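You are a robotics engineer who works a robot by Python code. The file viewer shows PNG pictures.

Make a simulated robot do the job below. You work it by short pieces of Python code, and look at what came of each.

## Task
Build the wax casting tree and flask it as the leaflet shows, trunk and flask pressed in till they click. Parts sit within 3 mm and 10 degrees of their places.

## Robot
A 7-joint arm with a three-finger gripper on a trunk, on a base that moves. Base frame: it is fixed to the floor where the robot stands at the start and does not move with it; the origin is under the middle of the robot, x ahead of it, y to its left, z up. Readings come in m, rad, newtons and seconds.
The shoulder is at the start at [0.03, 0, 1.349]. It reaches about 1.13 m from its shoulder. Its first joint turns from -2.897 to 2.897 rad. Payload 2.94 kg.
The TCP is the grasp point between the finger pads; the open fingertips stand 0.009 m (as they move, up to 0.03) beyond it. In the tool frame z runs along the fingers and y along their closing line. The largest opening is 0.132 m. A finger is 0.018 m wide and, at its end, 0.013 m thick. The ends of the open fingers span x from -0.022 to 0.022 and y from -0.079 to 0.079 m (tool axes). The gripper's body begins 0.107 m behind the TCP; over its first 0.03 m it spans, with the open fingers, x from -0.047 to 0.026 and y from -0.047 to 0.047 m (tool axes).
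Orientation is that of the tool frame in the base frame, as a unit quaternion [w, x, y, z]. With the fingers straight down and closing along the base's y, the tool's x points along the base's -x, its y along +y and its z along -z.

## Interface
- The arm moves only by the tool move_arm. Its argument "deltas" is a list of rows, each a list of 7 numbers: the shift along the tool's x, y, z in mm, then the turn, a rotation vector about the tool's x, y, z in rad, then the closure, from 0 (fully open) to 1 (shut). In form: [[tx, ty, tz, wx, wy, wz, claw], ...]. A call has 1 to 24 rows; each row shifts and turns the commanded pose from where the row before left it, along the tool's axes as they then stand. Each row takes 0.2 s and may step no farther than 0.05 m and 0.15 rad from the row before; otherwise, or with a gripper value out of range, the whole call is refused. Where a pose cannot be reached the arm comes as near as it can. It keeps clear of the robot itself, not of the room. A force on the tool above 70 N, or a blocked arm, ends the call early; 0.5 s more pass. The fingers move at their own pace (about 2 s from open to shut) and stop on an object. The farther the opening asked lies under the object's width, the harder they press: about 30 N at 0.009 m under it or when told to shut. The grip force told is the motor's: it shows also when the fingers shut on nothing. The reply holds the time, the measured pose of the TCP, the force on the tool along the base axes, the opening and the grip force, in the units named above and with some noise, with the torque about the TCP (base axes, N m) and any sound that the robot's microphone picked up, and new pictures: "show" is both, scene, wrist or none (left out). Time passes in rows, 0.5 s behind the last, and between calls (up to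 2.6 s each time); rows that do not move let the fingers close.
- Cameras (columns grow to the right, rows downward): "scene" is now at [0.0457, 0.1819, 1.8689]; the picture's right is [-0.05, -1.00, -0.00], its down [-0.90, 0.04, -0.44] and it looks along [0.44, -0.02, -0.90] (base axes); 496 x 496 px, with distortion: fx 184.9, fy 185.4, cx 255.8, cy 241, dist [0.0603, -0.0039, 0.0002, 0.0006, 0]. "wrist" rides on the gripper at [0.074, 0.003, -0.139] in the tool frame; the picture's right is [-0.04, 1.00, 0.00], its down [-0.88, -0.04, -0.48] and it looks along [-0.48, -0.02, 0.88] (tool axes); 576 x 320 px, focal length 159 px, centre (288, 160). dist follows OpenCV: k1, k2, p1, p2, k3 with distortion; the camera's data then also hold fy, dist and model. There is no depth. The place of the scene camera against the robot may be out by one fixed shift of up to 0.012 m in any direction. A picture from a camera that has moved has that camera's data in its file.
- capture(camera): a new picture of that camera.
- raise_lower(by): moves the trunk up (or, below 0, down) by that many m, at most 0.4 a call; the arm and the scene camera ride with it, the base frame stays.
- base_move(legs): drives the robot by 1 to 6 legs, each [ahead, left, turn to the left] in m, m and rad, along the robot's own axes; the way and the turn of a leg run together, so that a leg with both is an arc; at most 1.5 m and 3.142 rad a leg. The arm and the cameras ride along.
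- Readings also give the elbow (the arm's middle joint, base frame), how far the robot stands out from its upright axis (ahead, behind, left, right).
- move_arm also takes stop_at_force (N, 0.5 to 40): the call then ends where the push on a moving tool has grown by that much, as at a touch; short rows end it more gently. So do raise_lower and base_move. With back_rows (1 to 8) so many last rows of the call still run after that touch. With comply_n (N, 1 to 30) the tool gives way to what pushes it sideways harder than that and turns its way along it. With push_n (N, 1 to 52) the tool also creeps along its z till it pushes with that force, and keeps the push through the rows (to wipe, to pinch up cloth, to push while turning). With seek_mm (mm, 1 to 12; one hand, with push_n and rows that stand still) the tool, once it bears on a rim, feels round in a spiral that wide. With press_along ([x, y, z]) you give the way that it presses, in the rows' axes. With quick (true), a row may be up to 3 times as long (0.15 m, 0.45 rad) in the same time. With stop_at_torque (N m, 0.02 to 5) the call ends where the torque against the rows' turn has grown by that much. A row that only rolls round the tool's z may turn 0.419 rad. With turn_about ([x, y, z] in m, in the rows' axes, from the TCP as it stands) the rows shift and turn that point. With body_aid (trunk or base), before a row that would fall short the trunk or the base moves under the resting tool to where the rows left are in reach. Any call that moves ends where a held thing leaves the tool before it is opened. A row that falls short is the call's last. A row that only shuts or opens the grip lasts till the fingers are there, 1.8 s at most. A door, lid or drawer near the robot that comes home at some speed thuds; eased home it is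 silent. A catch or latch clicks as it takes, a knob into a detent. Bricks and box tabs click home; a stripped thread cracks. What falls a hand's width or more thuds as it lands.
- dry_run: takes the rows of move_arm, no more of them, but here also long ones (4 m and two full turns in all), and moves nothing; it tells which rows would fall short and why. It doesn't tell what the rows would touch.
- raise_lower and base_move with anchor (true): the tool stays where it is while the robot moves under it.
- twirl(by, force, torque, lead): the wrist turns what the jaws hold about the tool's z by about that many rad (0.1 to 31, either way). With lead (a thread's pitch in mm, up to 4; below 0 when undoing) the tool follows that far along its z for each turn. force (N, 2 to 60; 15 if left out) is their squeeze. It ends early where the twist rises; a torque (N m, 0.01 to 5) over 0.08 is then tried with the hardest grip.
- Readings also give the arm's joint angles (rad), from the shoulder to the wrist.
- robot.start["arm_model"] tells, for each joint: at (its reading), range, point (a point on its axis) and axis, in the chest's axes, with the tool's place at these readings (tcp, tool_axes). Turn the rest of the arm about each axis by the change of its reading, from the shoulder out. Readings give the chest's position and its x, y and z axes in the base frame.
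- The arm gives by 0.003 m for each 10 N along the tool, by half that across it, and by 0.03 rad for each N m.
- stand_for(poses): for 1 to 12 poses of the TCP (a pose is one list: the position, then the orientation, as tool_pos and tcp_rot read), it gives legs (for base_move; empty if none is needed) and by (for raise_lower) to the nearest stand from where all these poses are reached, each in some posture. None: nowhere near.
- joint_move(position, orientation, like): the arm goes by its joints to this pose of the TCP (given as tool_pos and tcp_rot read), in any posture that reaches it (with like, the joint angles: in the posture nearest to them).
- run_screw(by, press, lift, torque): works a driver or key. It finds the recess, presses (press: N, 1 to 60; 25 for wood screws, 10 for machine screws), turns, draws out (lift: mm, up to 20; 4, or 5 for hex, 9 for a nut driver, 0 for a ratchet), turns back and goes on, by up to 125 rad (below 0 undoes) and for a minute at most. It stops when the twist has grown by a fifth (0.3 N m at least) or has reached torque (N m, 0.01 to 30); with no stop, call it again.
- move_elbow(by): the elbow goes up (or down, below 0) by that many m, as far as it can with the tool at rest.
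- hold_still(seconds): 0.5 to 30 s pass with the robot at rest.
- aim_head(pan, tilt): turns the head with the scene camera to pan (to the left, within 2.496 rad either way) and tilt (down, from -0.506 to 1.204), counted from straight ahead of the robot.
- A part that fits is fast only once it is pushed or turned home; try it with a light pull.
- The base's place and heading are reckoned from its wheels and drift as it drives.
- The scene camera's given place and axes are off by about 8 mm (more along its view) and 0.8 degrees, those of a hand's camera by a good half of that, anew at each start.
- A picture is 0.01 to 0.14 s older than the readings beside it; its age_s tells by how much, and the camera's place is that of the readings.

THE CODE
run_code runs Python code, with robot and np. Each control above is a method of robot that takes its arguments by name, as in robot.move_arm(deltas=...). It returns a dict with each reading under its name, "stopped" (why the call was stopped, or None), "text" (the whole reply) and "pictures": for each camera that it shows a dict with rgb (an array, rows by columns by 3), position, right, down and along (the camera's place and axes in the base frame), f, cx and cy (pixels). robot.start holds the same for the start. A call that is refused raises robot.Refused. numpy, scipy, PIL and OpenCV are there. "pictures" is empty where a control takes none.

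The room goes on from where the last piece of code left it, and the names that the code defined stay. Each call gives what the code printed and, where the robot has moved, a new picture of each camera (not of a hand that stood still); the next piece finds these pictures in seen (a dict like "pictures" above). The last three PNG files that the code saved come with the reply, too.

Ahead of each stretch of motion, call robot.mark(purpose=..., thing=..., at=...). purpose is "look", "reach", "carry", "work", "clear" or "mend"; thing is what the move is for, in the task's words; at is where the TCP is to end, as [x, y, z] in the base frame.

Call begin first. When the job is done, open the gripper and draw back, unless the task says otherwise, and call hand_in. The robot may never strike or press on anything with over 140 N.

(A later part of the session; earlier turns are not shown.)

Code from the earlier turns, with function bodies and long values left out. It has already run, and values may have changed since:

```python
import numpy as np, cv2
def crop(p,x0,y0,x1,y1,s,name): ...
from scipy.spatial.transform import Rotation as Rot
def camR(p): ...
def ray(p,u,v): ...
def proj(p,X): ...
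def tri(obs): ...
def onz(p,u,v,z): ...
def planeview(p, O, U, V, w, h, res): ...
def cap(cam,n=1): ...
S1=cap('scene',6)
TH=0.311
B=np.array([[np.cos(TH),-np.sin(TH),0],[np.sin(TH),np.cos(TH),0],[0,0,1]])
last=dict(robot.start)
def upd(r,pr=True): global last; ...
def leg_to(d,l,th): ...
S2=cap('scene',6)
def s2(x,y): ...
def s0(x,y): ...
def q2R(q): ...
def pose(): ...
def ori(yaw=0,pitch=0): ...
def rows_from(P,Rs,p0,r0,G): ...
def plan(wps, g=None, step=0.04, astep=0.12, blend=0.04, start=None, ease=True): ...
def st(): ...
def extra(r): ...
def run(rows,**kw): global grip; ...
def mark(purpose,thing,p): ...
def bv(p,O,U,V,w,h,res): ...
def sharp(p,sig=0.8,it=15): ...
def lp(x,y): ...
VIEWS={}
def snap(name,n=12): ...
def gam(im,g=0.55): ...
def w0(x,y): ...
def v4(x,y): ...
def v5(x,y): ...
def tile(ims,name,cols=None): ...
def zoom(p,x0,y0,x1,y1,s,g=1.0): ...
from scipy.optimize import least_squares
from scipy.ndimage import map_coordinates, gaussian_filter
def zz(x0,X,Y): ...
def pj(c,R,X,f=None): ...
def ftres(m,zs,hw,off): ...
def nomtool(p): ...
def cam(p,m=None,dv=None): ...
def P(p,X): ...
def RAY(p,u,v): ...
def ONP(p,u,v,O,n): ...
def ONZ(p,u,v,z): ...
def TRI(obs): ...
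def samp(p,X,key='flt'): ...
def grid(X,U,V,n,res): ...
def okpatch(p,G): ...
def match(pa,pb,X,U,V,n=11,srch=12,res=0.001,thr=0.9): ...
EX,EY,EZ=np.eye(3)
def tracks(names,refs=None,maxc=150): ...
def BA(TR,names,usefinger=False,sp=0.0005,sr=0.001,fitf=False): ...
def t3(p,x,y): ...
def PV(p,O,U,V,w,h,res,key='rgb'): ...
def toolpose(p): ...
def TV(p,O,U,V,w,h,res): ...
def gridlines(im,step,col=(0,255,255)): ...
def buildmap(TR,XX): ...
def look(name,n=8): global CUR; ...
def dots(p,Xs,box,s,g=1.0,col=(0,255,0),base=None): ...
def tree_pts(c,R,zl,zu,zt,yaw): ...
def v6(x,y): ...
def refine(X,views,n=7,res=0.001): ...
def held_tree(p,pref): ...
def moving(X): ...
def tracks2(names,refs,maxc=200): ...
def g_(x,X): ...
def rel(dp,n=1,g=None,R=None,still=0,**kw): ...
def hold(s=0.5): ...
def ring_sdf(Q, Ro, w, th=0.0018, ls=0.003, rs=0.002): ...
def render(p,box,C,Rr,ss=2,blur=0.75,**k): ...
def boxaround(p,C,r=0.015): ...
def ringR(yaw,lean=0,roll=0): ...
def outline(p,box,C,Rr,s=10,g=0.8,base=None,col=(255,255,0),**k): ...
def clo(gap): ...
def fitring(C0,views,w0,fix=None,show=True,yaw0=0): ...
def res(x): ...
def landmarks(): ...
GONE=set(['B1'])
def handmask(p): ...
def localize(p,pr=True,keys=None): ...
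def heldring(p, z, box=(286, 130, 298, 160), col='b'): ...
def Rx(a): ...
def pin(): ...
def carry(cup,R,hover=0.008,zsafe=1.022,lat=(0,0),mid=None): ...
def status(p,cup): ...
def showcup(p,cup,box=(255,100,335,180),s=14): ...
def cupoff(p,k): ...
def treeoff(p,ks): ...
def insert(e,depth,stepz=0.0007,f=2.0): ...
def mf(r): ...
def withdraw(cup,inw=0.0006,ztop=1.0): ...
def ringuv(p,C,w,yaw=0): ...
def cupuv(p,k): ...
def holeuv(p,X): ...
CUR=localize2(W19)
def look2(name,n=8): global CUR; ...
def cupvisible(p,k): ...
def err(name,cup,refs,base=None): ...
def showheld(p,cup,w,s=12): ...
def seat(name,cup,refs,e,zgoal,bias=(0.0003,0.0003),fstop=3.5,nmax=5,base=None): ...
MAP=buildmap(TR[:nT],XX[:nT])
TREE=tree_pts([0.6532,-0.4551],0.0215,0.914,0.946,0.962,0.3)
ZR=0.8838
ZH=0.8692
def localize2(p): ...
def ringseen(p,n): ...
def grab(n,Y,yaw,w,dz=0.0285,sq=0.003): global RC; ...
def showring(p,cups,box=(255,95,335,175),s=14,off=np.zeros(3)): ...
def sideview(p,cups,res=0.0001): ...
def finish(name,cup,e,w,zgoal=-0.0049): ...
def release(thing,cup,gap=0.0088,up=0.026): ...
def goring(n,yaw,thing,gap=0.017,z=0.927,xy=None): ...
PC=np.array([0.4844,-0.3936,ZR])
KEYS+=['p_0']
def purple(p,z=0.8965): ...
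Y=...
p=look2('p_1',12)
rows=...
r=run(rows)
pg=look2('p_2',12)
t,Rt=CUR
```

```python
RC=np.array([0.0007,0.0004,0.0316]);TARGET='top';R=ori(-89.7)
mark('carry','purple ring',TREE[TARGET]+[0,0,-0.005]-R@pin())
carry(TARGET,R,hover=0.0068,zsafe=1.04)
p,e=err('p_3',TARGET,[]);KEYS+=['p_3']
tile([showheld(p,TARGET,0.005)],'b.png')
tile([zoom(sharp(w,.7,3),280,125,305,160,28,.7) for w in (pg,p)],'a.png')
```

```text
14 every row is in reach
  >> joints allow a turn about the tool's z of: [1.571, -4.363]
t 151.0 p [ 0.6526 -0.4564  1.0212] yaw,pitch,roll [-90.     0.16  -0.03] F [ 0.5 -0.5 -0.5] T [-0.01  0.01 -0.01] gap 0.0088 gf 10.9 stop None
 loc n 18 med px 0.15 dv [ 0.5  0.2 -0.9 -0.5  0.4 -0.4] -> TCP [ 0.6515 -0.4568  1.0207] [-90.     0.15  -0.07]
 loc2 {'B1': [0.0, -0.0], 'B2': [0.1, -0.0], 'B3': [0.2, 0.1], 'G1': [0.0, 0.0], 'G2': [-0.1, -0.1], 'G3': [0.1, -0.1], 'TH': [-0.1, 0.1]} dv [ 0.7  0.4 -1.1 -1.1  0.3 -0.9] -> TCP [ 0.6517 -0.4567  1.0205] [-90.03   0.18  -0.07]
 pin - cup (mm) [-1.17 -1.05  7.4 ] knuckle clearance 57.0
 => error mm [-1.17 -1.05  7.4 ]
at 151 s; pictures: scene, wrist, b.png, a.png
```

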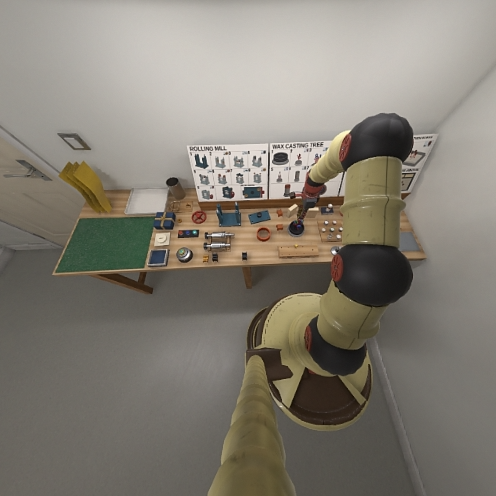

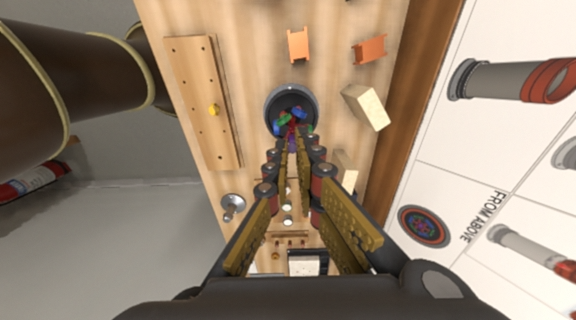

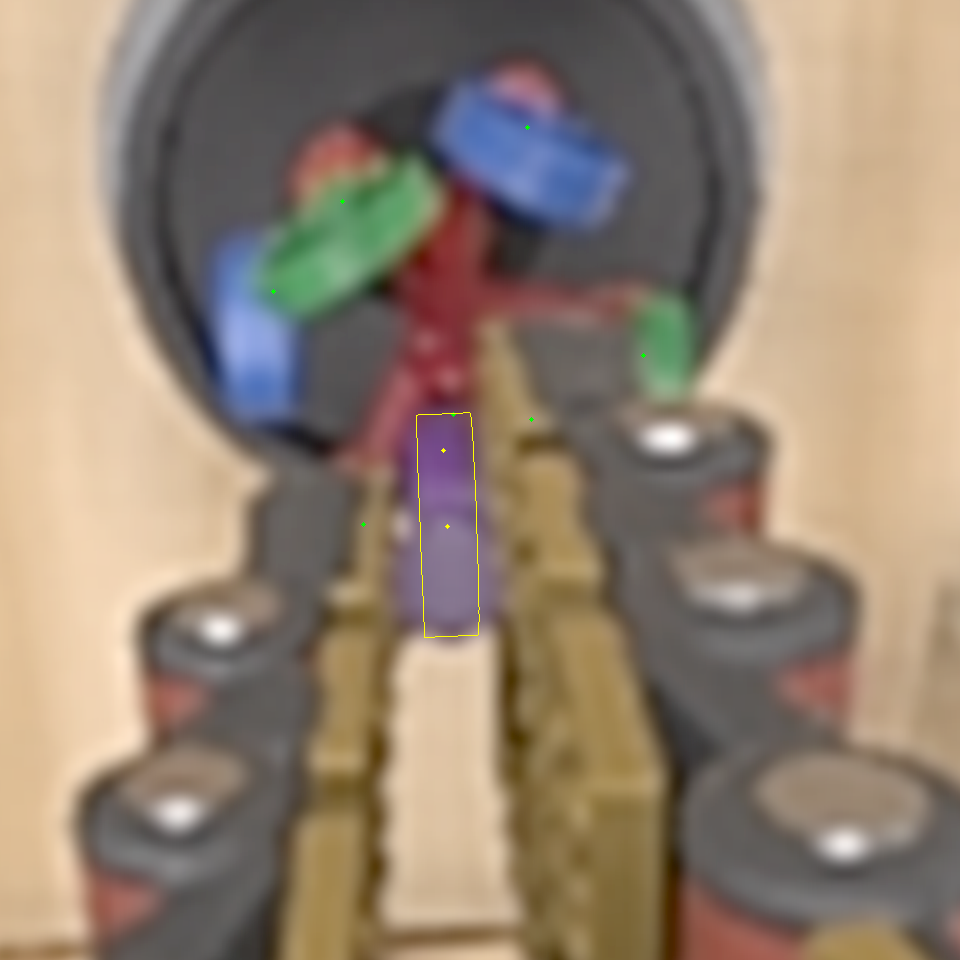

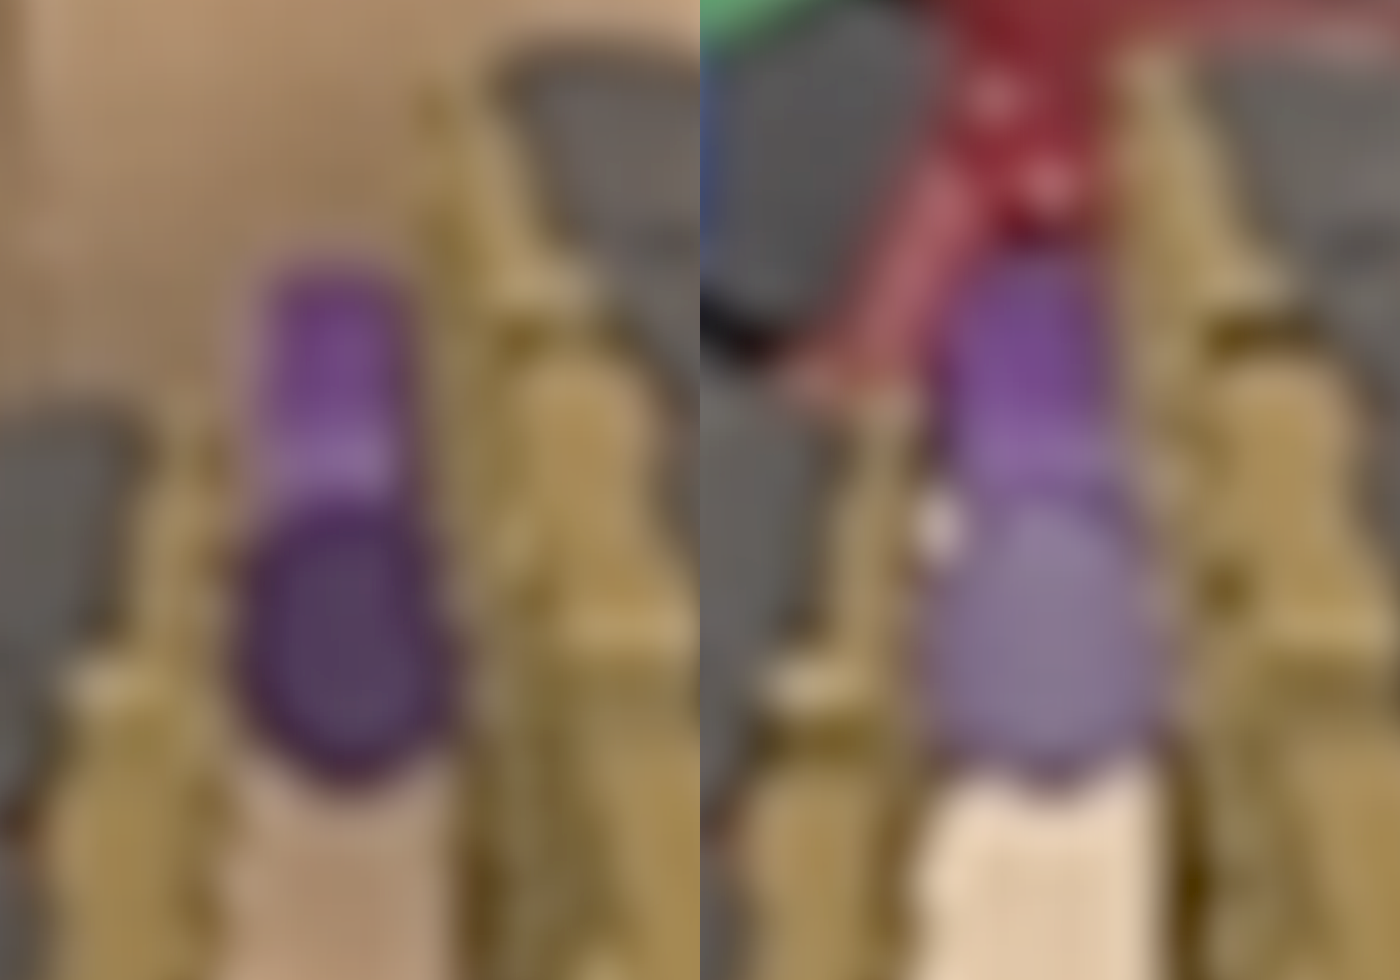

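```python
rel(np.r_[-e[:2]*0.75,0.0042-e[2]],2);p,e=err('p_4','top',[])
p,e,f_=seat('p_4','top',[],e,-0.005,bias=(0,0),fstop=2.5,nmax=3)
tile([showheld(p,'top',0.005)],'a.png')
```

```text
>> joints allow a turn about the tool's z of: [1.571, -4.363]
t 151.8 p [ 0.6535 -0.4542  1.0164] yaw,pitch,roll [-90.     0.16  -0.03] F [ 0.  -0.5 -0.8] T [-0.01  0.01  0.02] gap 0.0088 gf 11.5 stop None
 loc n 34 med px 0.07 dv [-0.5  0.7  0.1 -1.6  0.1  0.9] -> TCP [ 0.6527 -0.4545  1.0155] [-90.04   0.19  -0.08]
 loc2 {'B1': [0.0, 0.0], 'B2': [0.1, -0.1], 'B3': [0.1, 0.1], 'G2': [0.0, 0.1], 'G3': [0.2, -0.0], 'TH': [-0.1, 0.2]} dv [-0.5  0.7  0.  -1.7 -0.   0.9] -> TCP [ 0.6527 -0.4545  1.0155] [-90.04   0.2   -0.07]
 pin - cup (mm) [-0.18  1.08  2.36] knuckle clearance 51.8
 => error mm [-0.18  1.08  2.36]
  >> mean force: [0.1, 0.0, 1.81]
  >> joints allow a turn about the tool's z of: [1.571, -4.363]
  >> stopped in row 12: the force on the tool changed by as much as was asked; the commanded pose now lies on the row's line, as far along as the tool got
t 154.6 p [ 0.6519 -0.4551  1.008 ] yaw,pitch,roll [-90.     0.16  -0.03] F [-0.1  0.1  2.2] T [0.05 0.02 0.01] gap 0.0088 gf 10.8 stop stopped in row 12: the force on the tool changed by as much as was asked; the commanded pose now lies on the row's line, as far along as the tool got
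 loc n 32 med px 0.07 dv [-0.3 -0.2 -0.9  0.2  0.  -0. ] -> TCP [ 0.6522 -0.4551  1.0081] [-90.02   0.16  -0.05]
 loc2 {'B1': [0.1, -0.0], 'B2': [0.0, -0.1], 'B3': [0.1, 0.0], 'G1': [0.1, 0.0], 'G2': [-0.1, -0.0], 'G3': [0.1, -0.1], 'TH': [-0.1, 0.1]} dv [-0.3 -0.2 -1.   0.1 -0.1 -0.1] -> TCP [ 0.6522 -0.455   1.008 ] [-90.03   0.17  -0.04]
 pin - cup (mm) [-0.6   0.62 -5.07] knuckle clearance 44.7
 => error mm [-0.6   0.62 -5.07]
at 155 s; pictures: scene, wrist, a.png
```

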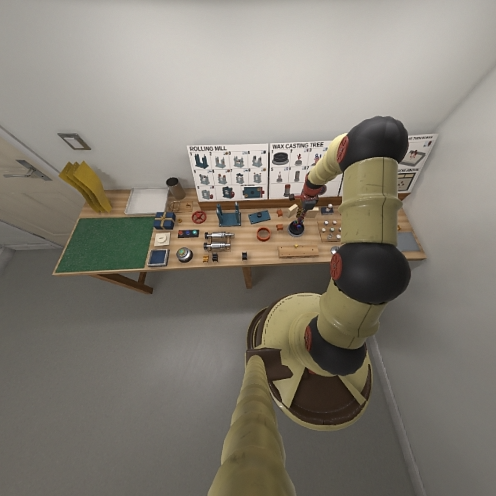

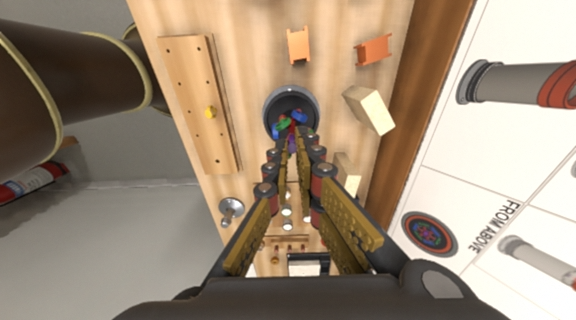

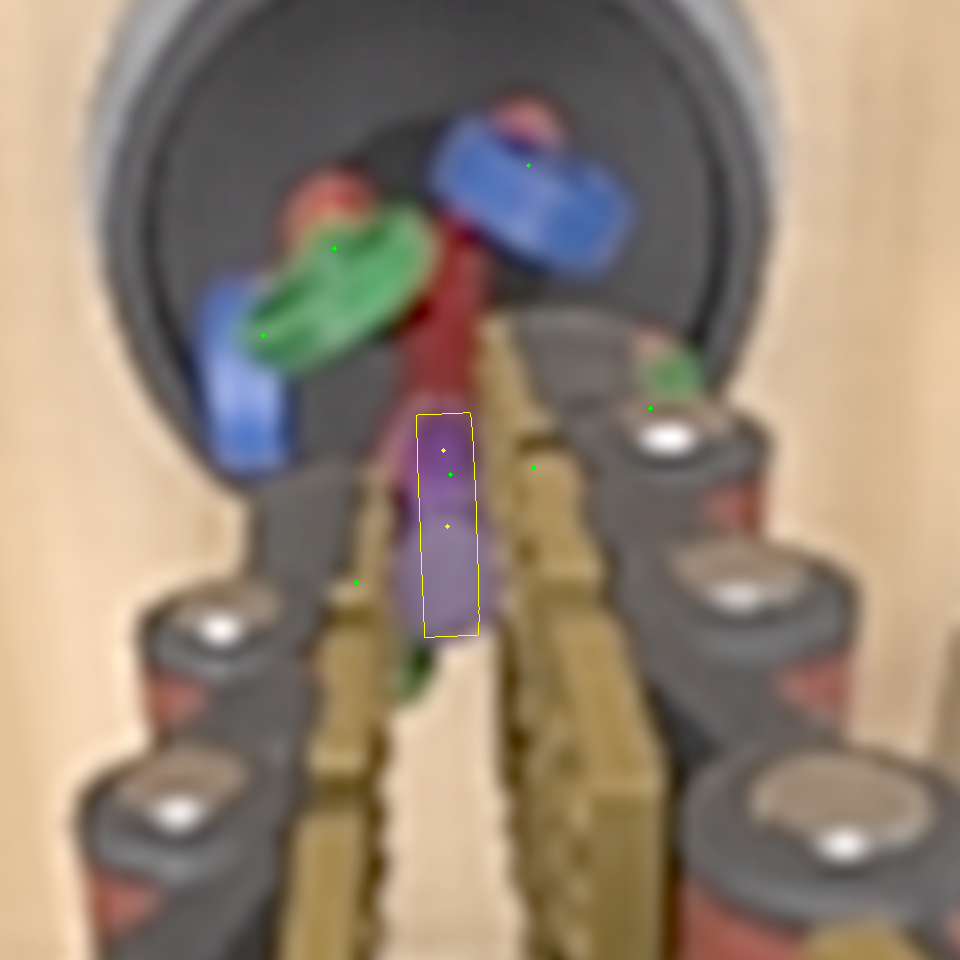

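```python
release('purple ring','top',gap=0.022,up=0.035);TARGET=None
p6=look2('p_6',12);KEYS+=['p_6']
tile([showring(p6,['U120','L180','top','L60'],s=12)],'c.png')
S3=cap('scene',8)
tile([zoom(S1,165,175,225,235,12,.8),zoom(S3,150,160,210,220,12,.8)],'a.png')
print(last['text'])
```

```text
>> joints allow a turn about the tool's z of: [1.571, -4.363]
t 157.1 p [ 0.6541 -0.4534  1.0443] yaw,pitch,roll [-90.     0.14  -0.19] F [-0.2 -0.  -0.6] T [0.03 0.03 0.03] gap 0.0216 gf 0.0 stop None
 loc n 39 med px 0.07 dv [-0.9  1.8 -1.8 -0.   0.1 -0.5] -> TCP [ 0.6535 -0.4549  1.0437] [-90.     0.16  -0.17]
 loc2 {'B2': [0.0, -0.2], 'B3': [0.2, 0.1], 'G2': [0.0, -0.1], 'G3': [0.1, -0.1], 'TH': [-0.1, -0.0]} dv [-0.9  1.9 -1.9 -0.2 -0.2 -0.7] -> TCP [ 0.6535 -0.4549  1.0436] [-90.02   0.17  -0.16]
time_s: 157.1
tool_pos: [0.7615, -0.2315, 1.0443]
tcp_rot: [0.0, 0.589, 0.808, -0.002]
ft_force: [-0.2, -0.1, -0.6]
wrist_torque: [0.02, 0.04, 0.03]
finger_gap: 0.0216
gripper_force: 0.0
joint angles: [0.147, 0.508, 0.492, 1.525, -0.005, 0.613, 1.435]
elbow: [0.4878, -0.2829, 1.6277]
joints allow a turn about the tool's z of: [1.571, -4.363]
trunk travel left (down, up): [-0.412, 0.128]
robot x, y, heading: [0.143, -0.3455, 0.318]
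stands out: [0.68, 0.281, 0.272, 0.27]
chest position: [0.1497, -0.3419, 1.3479]
chest axes: [[0.95, 0.3121, -0.0054], [-0.3121, 0.95, -0.0002], [0.0051, 0.0019, 1.0]]
head pan, tilt: [-0.049, 1.11]
at 157 s; pictures: scene, wrist, c.png, a.png
```

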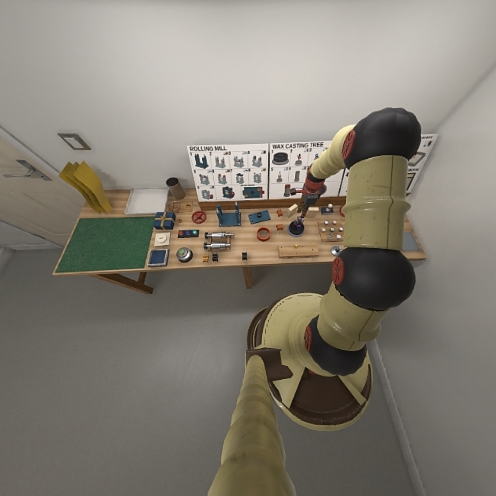

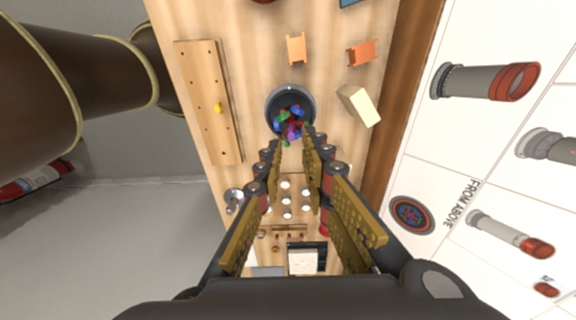

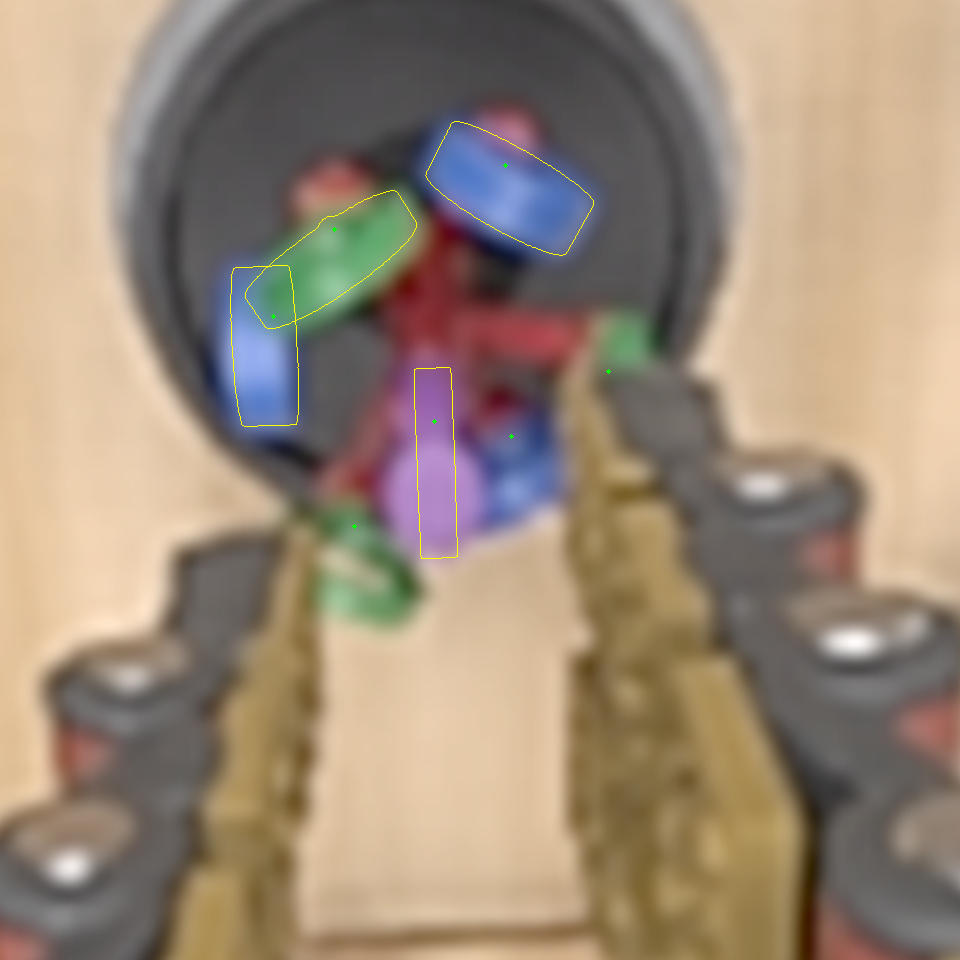

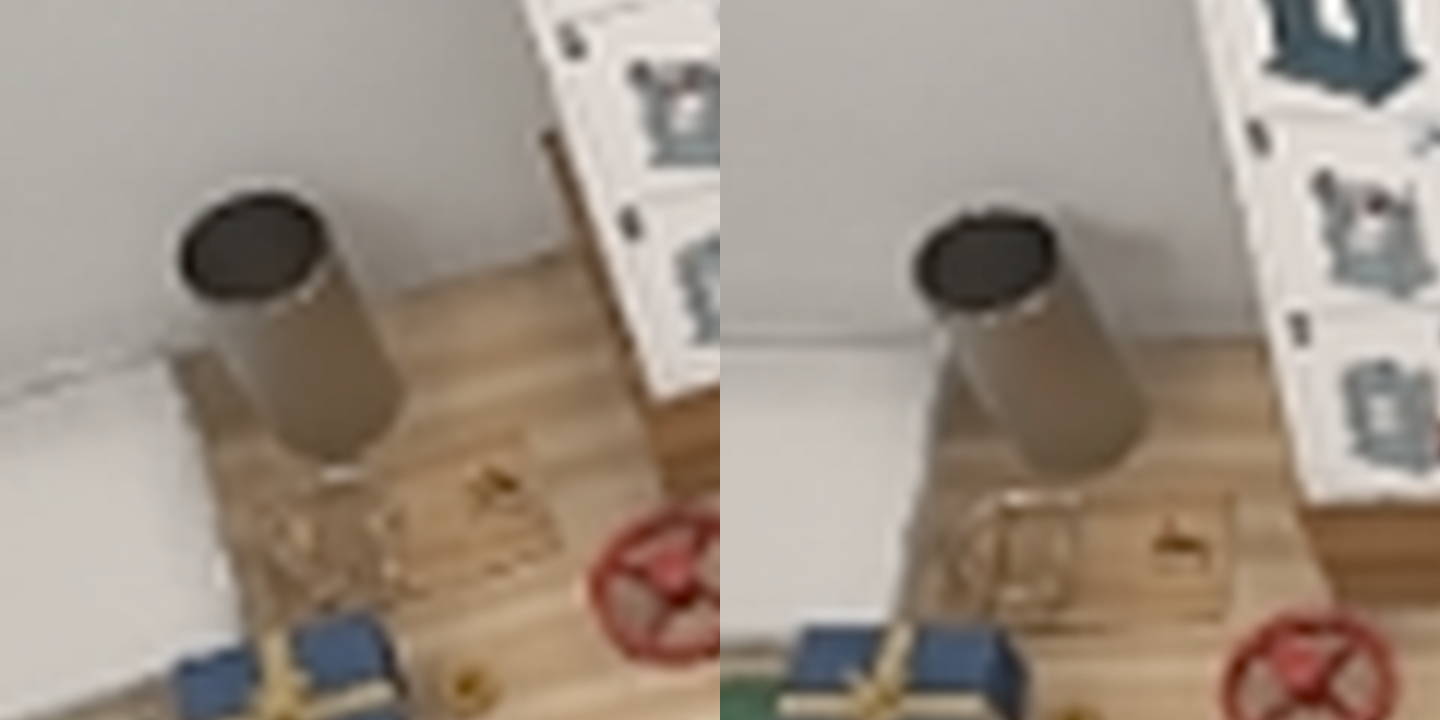

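```python
def a1(x,y): return (S1,165+x/12-.5,175+y/12-.5)
def a3(x,y): return (S3,150+(x-720)/12-.5,160+y/12-.5)
X,e=tri([a1(254,247),a3(985,262)]);FL=X@B;print('flask top',FL,e)
for z in (0.854,0.865):
    print(z,'wall',onz(*a3(1200,338),z)@B,onz(*a1(480,272),z)@B,'foot front',onz(*a3(1075,480),z)@B,onz(*a1(345,465),z)@B)
print('rim',[onz(*a3(*q),FL[2])@B for q in [(910,270),(1062,252)]])
print('leaf TL',tri([(S1,202,152.8),(S3,186,145)])[0]@B)
print('base chk',tri([(S1,315.9,206.7),(S2,295.2,226.8)])[0]@B)
print('mill post',tri([s0(345,592),s2(275,735)])[0]@B)
def quat(R):
    q=Rot.from_matrix(B@R).as_quat();return [float(q[3]),*map(float,q[:3])]
def wp(p,R): return [*map(float,B@np.array(p,float)),*quat(R)]
ps=[wp([FL[0],FL[1],1.0],ori(0)),wp([FL[0],FL[1],1.15],ori(0)),wp([0.653,-0.455,1.18],ori(0)),wp([0.653,-0.455,1.0],ori(0)),wp([0.62,-0.25,0.9],ori(0))]
print(robot.stand_for(poses=ps)['text']);print(robot.stand_for(poses=ps[:2])['text'])
tile([zoom(S3,130,230,380,330,6,.6)],'a.png')
print('leg foot',onz(S3,249,289,0)@B,onz(S1,271,282,0)@B)
```

```text
flask top [0.9304 0.2914 0.9991] [0.0002, 0.0002]
0.854 wall [1.0116 0.2403 0.854 ] [1.0071 0.1972 0.854 ] foot front [0.9106 0.2986 0.854 ] [0.9031 0.2978 0.854 ]
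0.865 wall [1.0015 0.2356 0.865 ] [0.9972 0.1968 0.865 ] foot front [0.9016 0.2934 0.865 ] [0.8944 0.2963 0.865 ]
rim [array([0.9262, 0.3276, 0.9991]), array([0.9365, 0.2542, 0.9991])]
leaf TL [0.9409 0.1276 1.2296]
base chk [ 0.6401 -0.4512  0.8984]
mill post [ 0.7497 -0.0999  1.0148]
legs: [[0.225, 0.45, 0.0]]
by: 0.0
legs: [[0.225, 0.45, 0.0]]
by: 0.0
leg foot [ 0.4684 -0.1343  0.    ] [ 0.4771 -0.1427  0.    ]
at 157 s; pictures: scene, wrist, a.png
```

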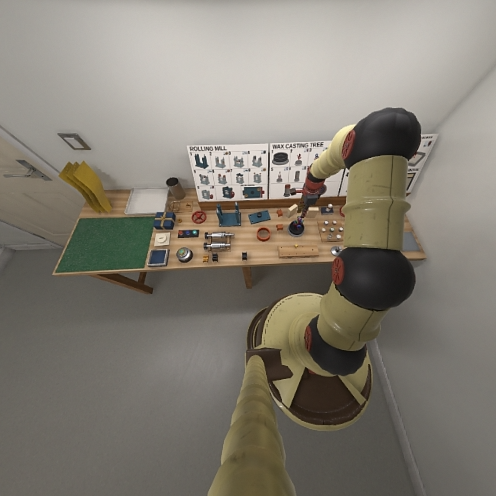

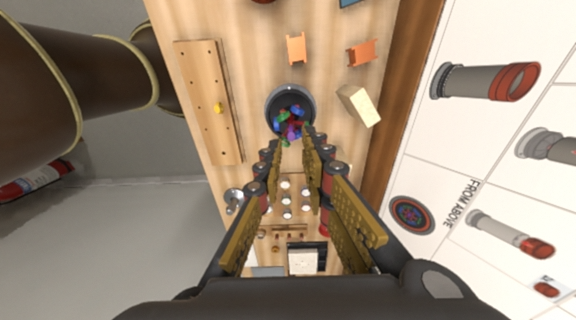

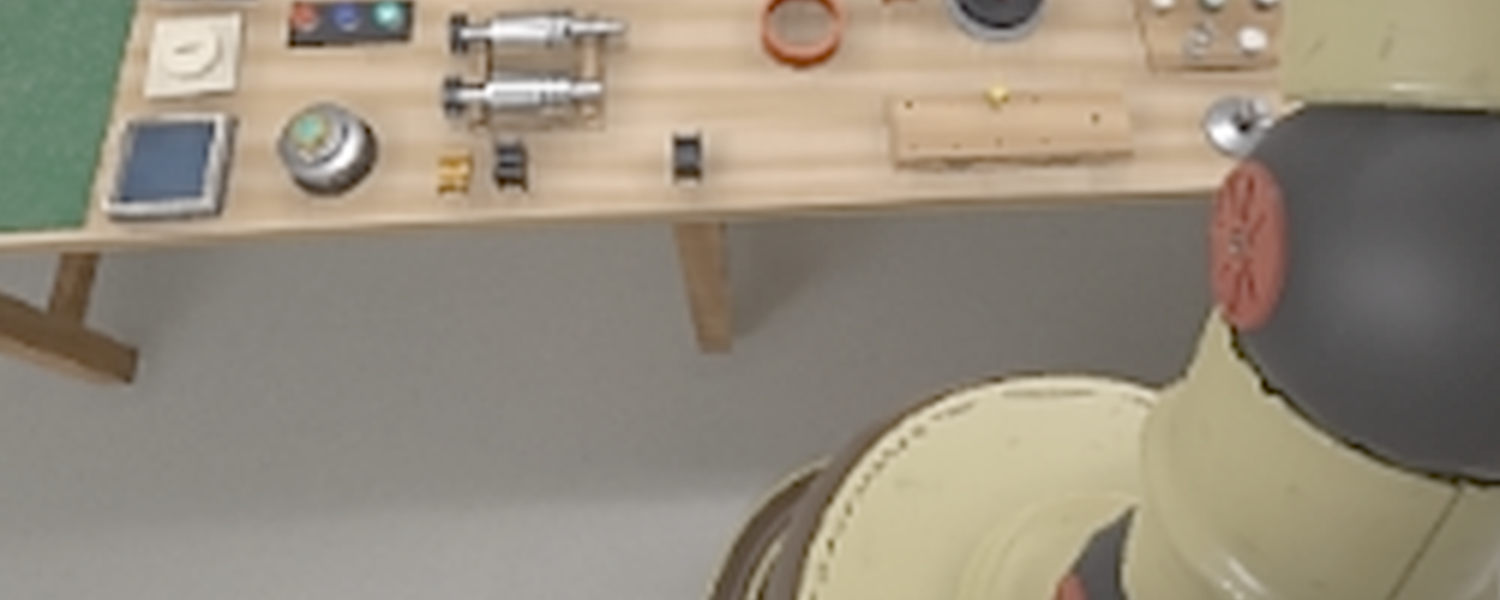

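```python
FLK=np.array([0.943,0.288,0.992]);PIT=12
mark('reach','flask',FLK)
rows,end=plan([((0.66,-0.45,1.075),ori(-70,3)),((0.70,-0.42,1.125),ori(0,PIT))],g=clo(0.11),start=CUR,step=0.03,astep=0.14)
run(rows)
p=look2('tree_done',12);KEYS+=['tree_done']
u=P(p,TREE['top'])[0].astype(int);bx=(u[0]-25,u[1]-30,u[0]+25,u[1]+20)
tile([showring(p,list(TREE),box=bx,s=18)],'c.png')
lg=leg_to(0.125,0.11,TH);print(lg)
r=upd(robot.base_move(legs=[lg]))
S4=cap('scene',8);pw=snap('fl0');pw['dv']=np.zeros(6);CUR=toolpose(pw);st()
```

```text
>> joints allow a turn about the tool's z of: [2.967, -2.793]
t 160.2 p [ 0.6987 -0.4191  1.1245] yaw,pitch,roll [ 0.03 12.05 -0.27] F [ 0.4 -0.7  0. ] T [-0.01  0.    0.04] gap 0.1092 gf 0.1 stop None
 loc n 86 med px 0.13 dv [ 0.2 -0.6 -1.3  0.3 -1.1  1.7] -> TCP [ 0.6982 -0.4195  1.1244] [ 0.01 11.94 -0.28]
 loc2 {} dv [ 0.1 -0.6 -1.3  0.4 -1.3  1.7] -> TCP [ 0.6982 -0.4196  1.1244] [ 0.01 11.95 -0.27]
[0.09627574044792322, 0.48235220850051863, -0.007000000000000006]
time_s: 163.6
tool_pos: [0.7302, 0.3029, 1.1248]
tcp_rot: [0.104, -0.154, 0.982, 0.014]
ft_force: [0.2, 0.5, -0.9]
wrist_torque: [-0.04, 0.01, 0.01]
finger_gap: 0.1092
gripper_force: 0.0
joint angles: [0.087, 0.368, 0.469, 1.588, 0.026, 0.501, -0.099]
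elbow: [0.377, 0.2108, 1.676]
trunk travel left (down, up): [-0.412, 0.128]
robot x, y, heading: [0.0833, 0.1398, 0.321]
stands out: [0.693, 0.295, 0.274, 0.27]
chest position: [0.0886, 0.146, 1.3485]
chest axes: [[0.9495, 0.3138, -0.0053], [-0.3138, 0.9495, -0.001], [0.0048, 0.0026, 1.0]]
head pan, tilt: [-0.049, 1.11]
t 163.6 p [0.7879 0.0649 1.1248] yaw,pitch,roll [ 0.03 12.05 -0.27] F [ 0.3  0.4 -0.9] T [-0.04  0.02  0.01] gap 0.1092 gf 0.0 stop None
at 164 s; pictures: scene, wrist, c.png
```

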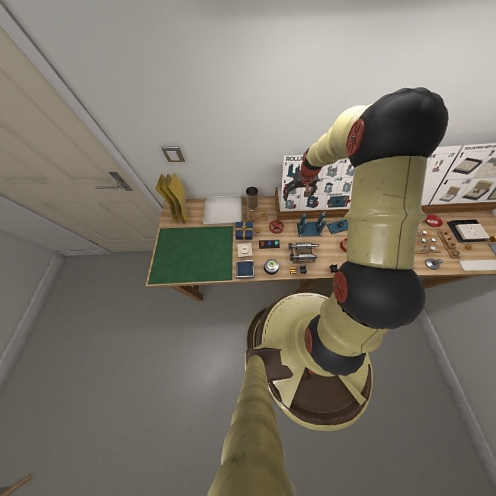

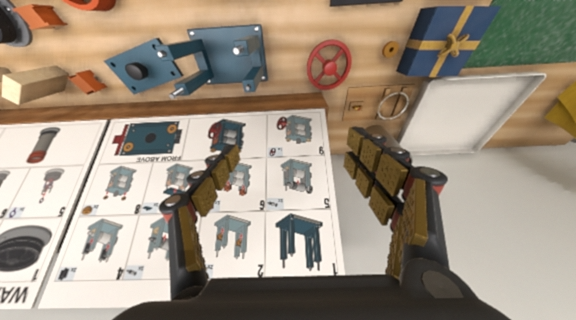

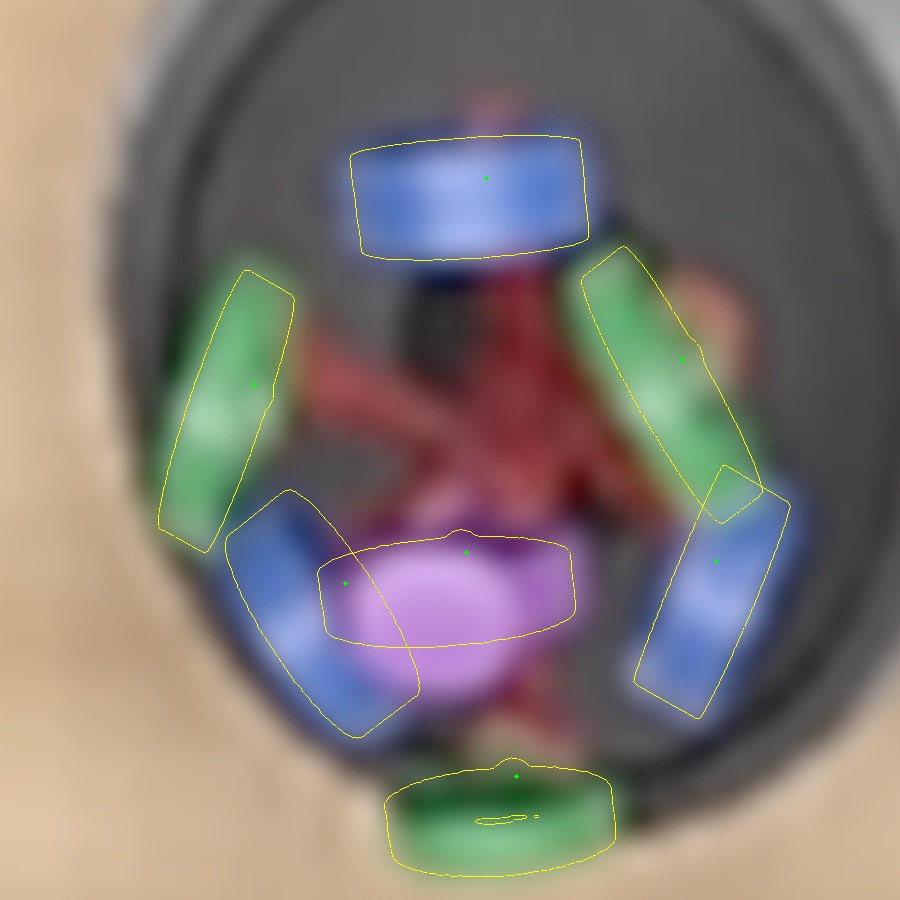

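```python
X,e=tri([a3(985,262),(S4,251.7,190.6)]);print(X@B,e)
rows,end=plan([((0.82,0.275,1.115),ori(0,PIT)),((0.92,0.29,1.055),ori(0,PIT))],start=CUR,step=0.035,blend=0.06)
d=robot.dry_run(deltas=rows)['text'];print(d)
run(rows)
pf=snap('fl1',12);pf['dv']=np.zeros(6);CUR=toolpose(pf);print(CUR[0])
tile([zoom(sharp(pf,.7,3),230,70,360,200,8,.8)],'a.png')
```

```text
[0.9317 0.2919 0.9986] [0.0003, 0.0003]
every row is in reach
  >> joints allow a turn about the tool's z of: [2.618, -3.316]
t 167.0 p [0.9212 0.2905 1.0531] yaw,pitch,roll [ 0.03 12.05 -0.27] F [-0.1 -0.6 -0.4] T [-0.01  0.01 -0.01] gap 0.1092 gf 0.0 stop None
[0.9209 0.2898 1.0537]
at 167 s; pictures: scene, wrist, a.png
```

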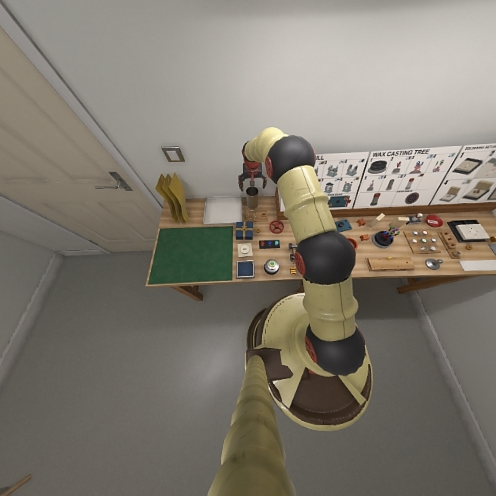

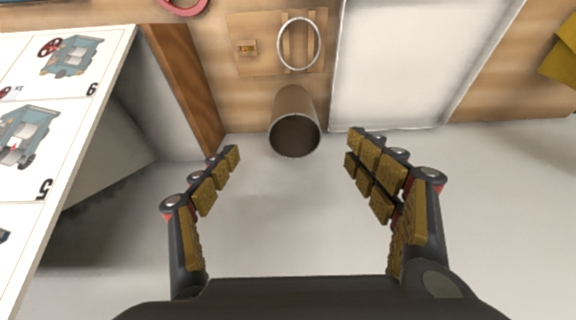

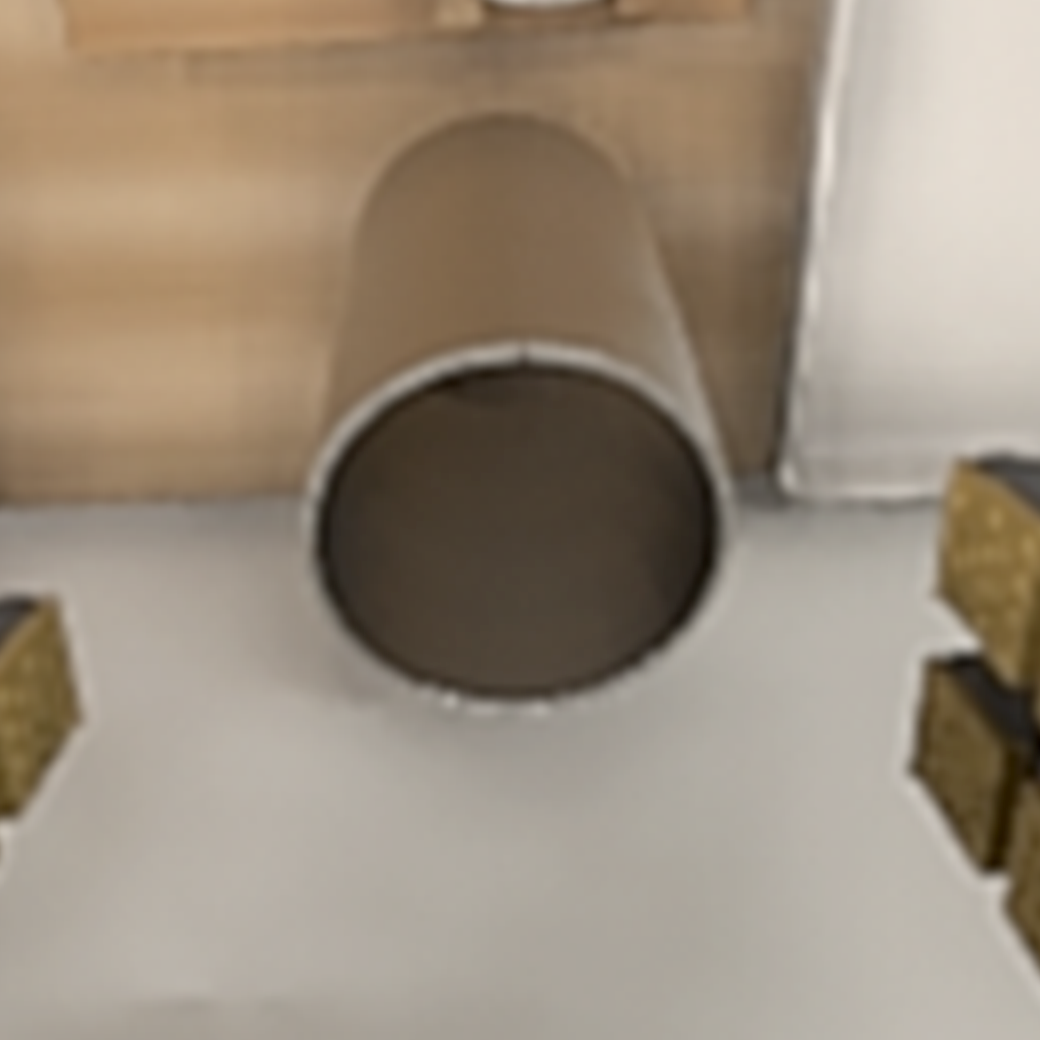

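```python
def edgepts(p,C,r,angs,sign,rng=0.003,ch=None):
    out=[];mk=handmask(p)
    for a in np.radians(angs):
        rr=np.linspace(r-rng,r+rng,61);dv_=np.array([np.cos(a),np.sin(a),0]);tv=np.array([-np.sin(a),np.cos(a),0])
        G=np.array(C)+rr[:,None,None]*dv_+np.array([-.001,0,.001])[None,:,None]*tv
        uv=P(p,G[[0,30,-1],1])
        if (uv<1).any() or (uv>[574,318]).any() or mk[uv[:,1].round().astype(int),uv[:,0].round().astype(int)].any(): continue
        s_=samp(p,G).mean(1);s_=s_.mean(1) if ch is None else s_@np.array(ch,float)
        g=np.gradient(gaussian_filter(s_,2))*sign if sign else np.abs(np.gradient(gaussian_filter(s_,2)));k=g.argmax()
        if 3<k<57: out.append(P(p,G[k,1])[0])
    return np.array(out)
def circres(p,uv,c,r,z): return np.array([np.linalg.norm(ONZ(p,u,v,z)[:2]-c)-r for u,v in uv])
def z8(pts): return np.array([[230+x/8-.5,70+y/8-.5] for x,y in pts])
ZT=np.median([X[2] for X,n in MAP if X[2]<0.857]);print('table',ZT)
ti=z8([(525,364),(318,535),(720,525),(515,699)]);to=z8([(525,342),(303,535),(735,525)]);bo=z8([(503,112),(400,160),(600,152)])
def fitfl(x0): return least_squares(lambda x:np.r_[circres(pf,ti,x[:2],x[4],x[3]),circres(pf,to,x[:2],x[2],x[3]),circres(pf,bo,x[:2],x[2],0.8535)],x0,x_scale=0.001,loss='soft_l1',f_scale=0.0003)
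s=fitfl([.94,.29,.037,.99,.035]);x=s.x;print(x,np.round(s.fun*1000,1))
ti=edgepts(pf,np.r_[x[:2],x[3]],x[4],np.arange(0,360,8),+1);to=edgepts(pf,np.r_[x[:2],x[3]],x[2],np.arange(110,260,6),-1,0.002);bo=edgepts(pf,np.r_[x[:2],0.8535],x[2],np.arange(110,260,5),+1)
s=fitfl(x);FLM=s.x;print(FLM,s.fun.std(),len(ti),len(to),len(bo));print('wall',ONZ(pf,230+150/8,70+502/8,0.8535))
def circ(C,r,n=40): return [np.array(C)+r*np.array([np.cos(a),np.sin(a),0]) for a in np.linspace(0,6.283,n,endpoint=False)]
tile([dots(pf,circ(np.r_[FLM[:2],FLM[3]],FLM[2])+circ(np.r_[FLM[:2],0.8535],FLM[2]),(230,70,360,200),8,.8)],'a.png')
# base rim, from stored views
obs=[(VIEWS[n],edgepts(VIEWS[n],[0.6532,-0.4551,0.887],0.0435,ang,+1,0.004)) for n,ang in [('base0',np.arange(-70,71,8)),('tree0',np.arange(-100,40,8)),('b1_0',np.arange(-80,60,8)),('b3_6',np.arange(-20,140,8)),('b2_6',np.arange(110,260,8)),('g2_0',np.arange(-50,80,8)),('p_6',np.arange(190,350,8))]]
s=least_squares(lambda x:np.concatenate([circres(p_,uv,x[:2],x[2],x[3]) for p_,uv in obs if len(uv)]),[.6532,-.4551,.0435,.887],x_scale=0.001,loss='cauchy',f_scale=0.0003);print('base rim',s.x,np.median(np.abs(s.fun)));BR=s.x
```

```text
table 0.8528710268176978
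[0.951  0.294  0.0383 0.9749 0.0354] [-0.6  0.3  0.3 -0.1  0.2  0.  -0.   1.2 -0.4 -0.2]
[0.9506 0.2939 0.0386 0.9762 0.0358] 0.0005369726379209413 45 24 30
wall [1.0116 0.1937 0.8535]
base rim [ 0.6531 -0.4552  0.044   0.8865] 0.00030034005868214905
at 167 s; pictures: a.png
```

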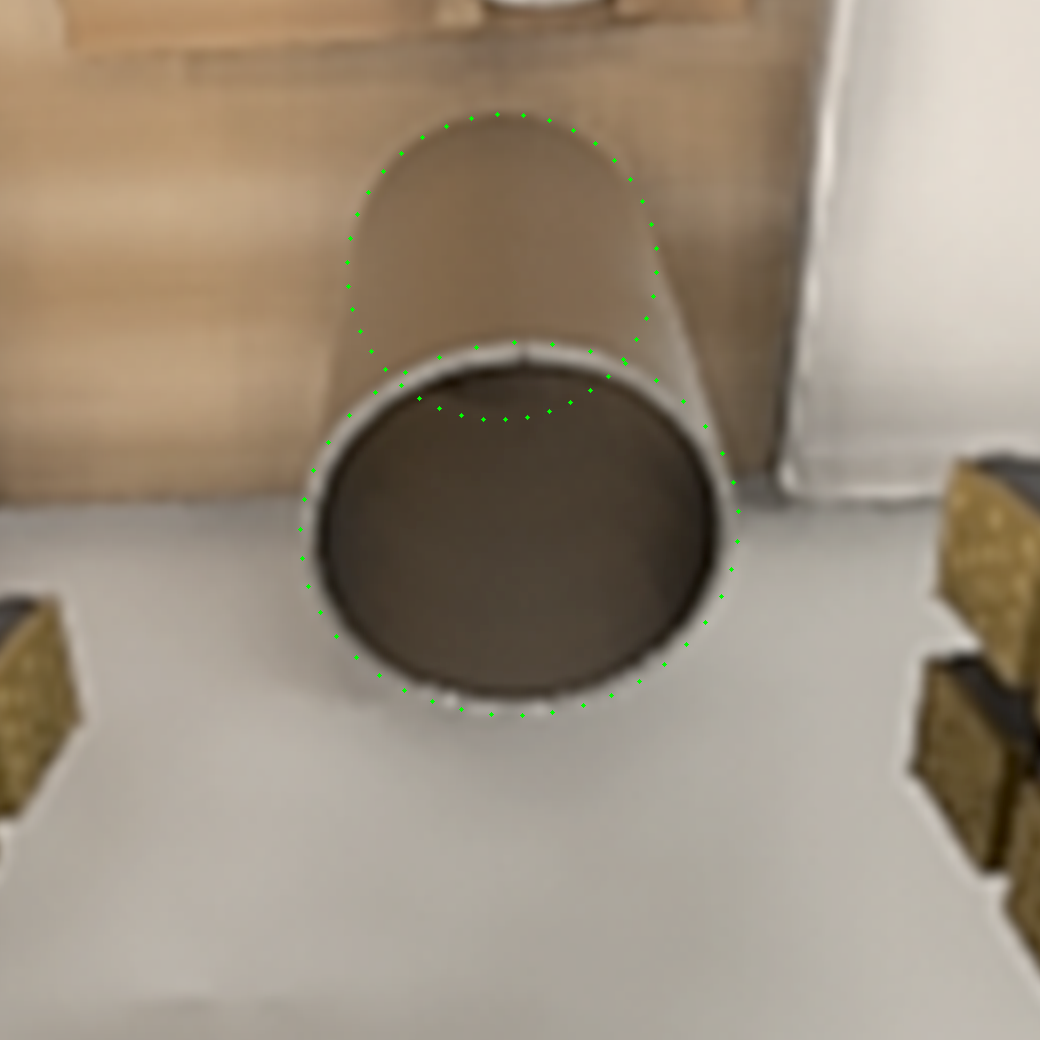

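```python
Rg=ori(0,PIT);G=np.array([0.9492,0.2939,0.961])-Rg@np.array([0,0,0.012])
mark('reach','flask',G)
rows,end=plan([(G+[-0.004,0,0.04],Rg),(G,Rg)],g=clo(0.098),start=CUR,step=0.018,blend=0.02)
print(robot.dry_run(deltas=rows)['text'],G);run(rows)
pf2=snap('fl2',12);pf2['dv']=np.zeros(6);CUR=toolpose(pf2);print(CUR[0])
tile([dots(pf2,circ(np.r_[FLM[:2],FLM[3]],FLM[2])+circ(np.r_[FLM[:2],0.8535],FLM[2]),(230,80,360,210),8,.8)],'a.png')
```

```text
every row is in reach [0.9467 0.2939 0.9727]
  >> joints allow a turn about the tool's z of: [2.618, -3.142]
t 168.8 p [0.947  0.2951 0.9738] yaw,pitch,roll [-0.01 11.85  0.  ] F [0.  0.1 0.2] T [-0.04  0.01  0.03] gap 0.097 gf 0.1 stop None
[0.9469 0.2944 0.9742]
at 169 s; pictures: scene, wrist, a.png
```

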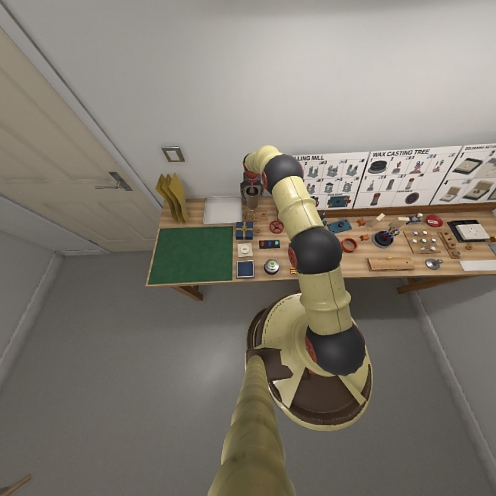

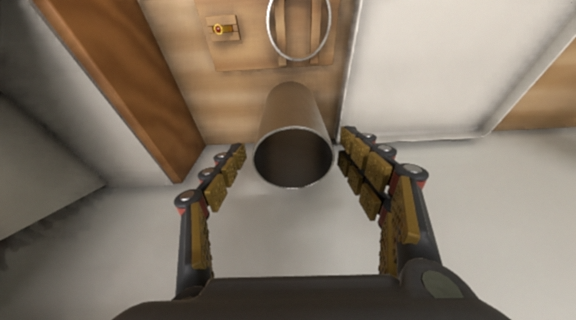

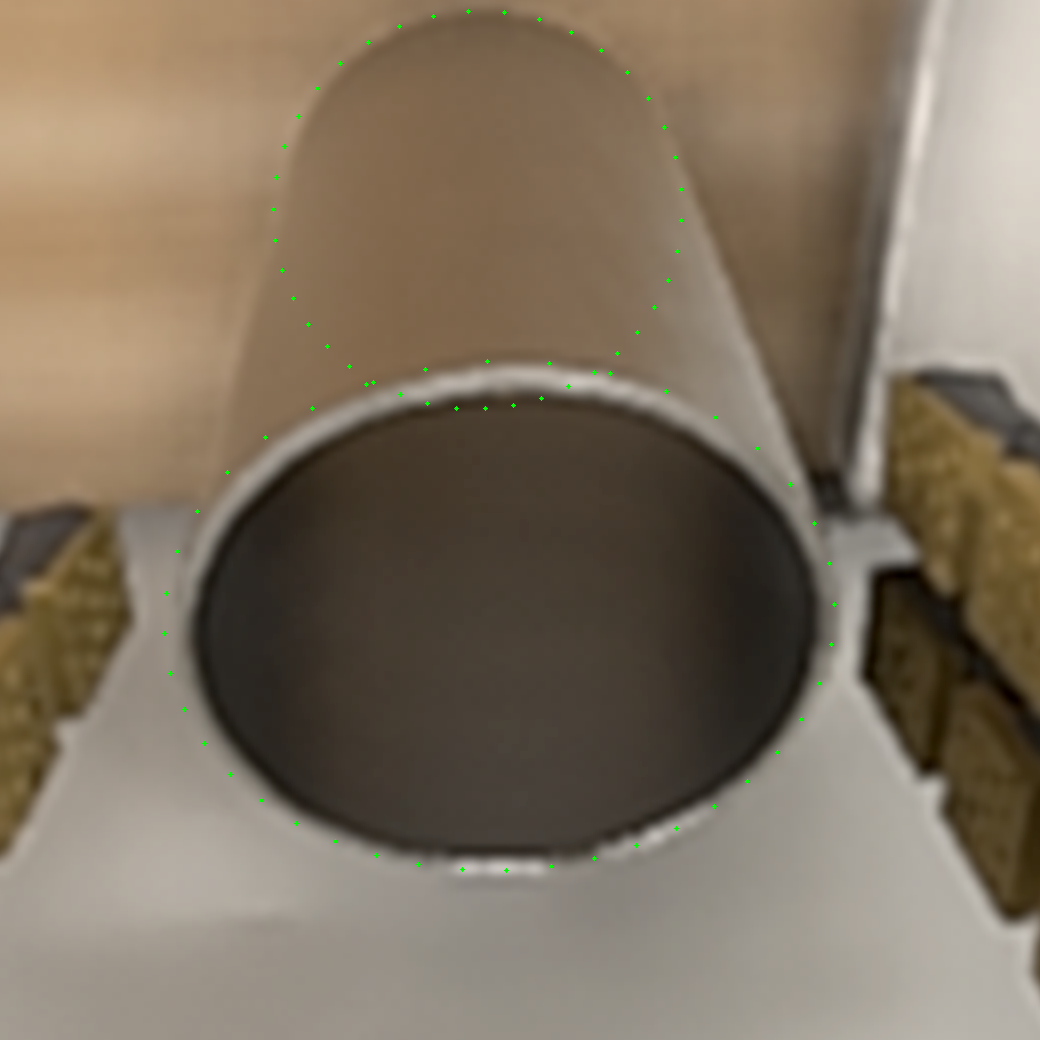

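```python
t,Rt=CUR
rows=rows_from([t+[0.0012,0,-0.003]],[Rt],t,Rt,[clo(0.086)])+[[0,0,0,0,0,0,clo(0.055)]]*3
r=run(rows);mf(r)
pf3=snap('fl3',12);pf3['dv']=np.zeros(6);CUR=toolpose(pf3);print(CUR[0])
tile([dots(pf3,circ(np.r_[FLM[:2],FLM[3]],0.038)+circ(np.r_[FLM[:2],0.8535],0.038),(230,75,360,205),8,.8)],'a.png')
```

```text
>> mean force: [0.74, 1.07, 0.38]
  >> joints allow a turn about the tool's z of: [2.618, -3.142]
t 171.2 p [0.9495 0.2933 0.9688] yaw,pitch,roll [-0.17 11.92  0.47] F [ 0.5 -0.3  1.1] T [-0.06 -0.17  0.07] gap 0.0761 gf 29.1 stop None
 mean F bench [1.03 0.79 0.38] tool [-1.09  0.8  -0.16]
[0.9475 0.2933 0.969 ]
at 171 s; pictures: scene, wrist, a.png
```

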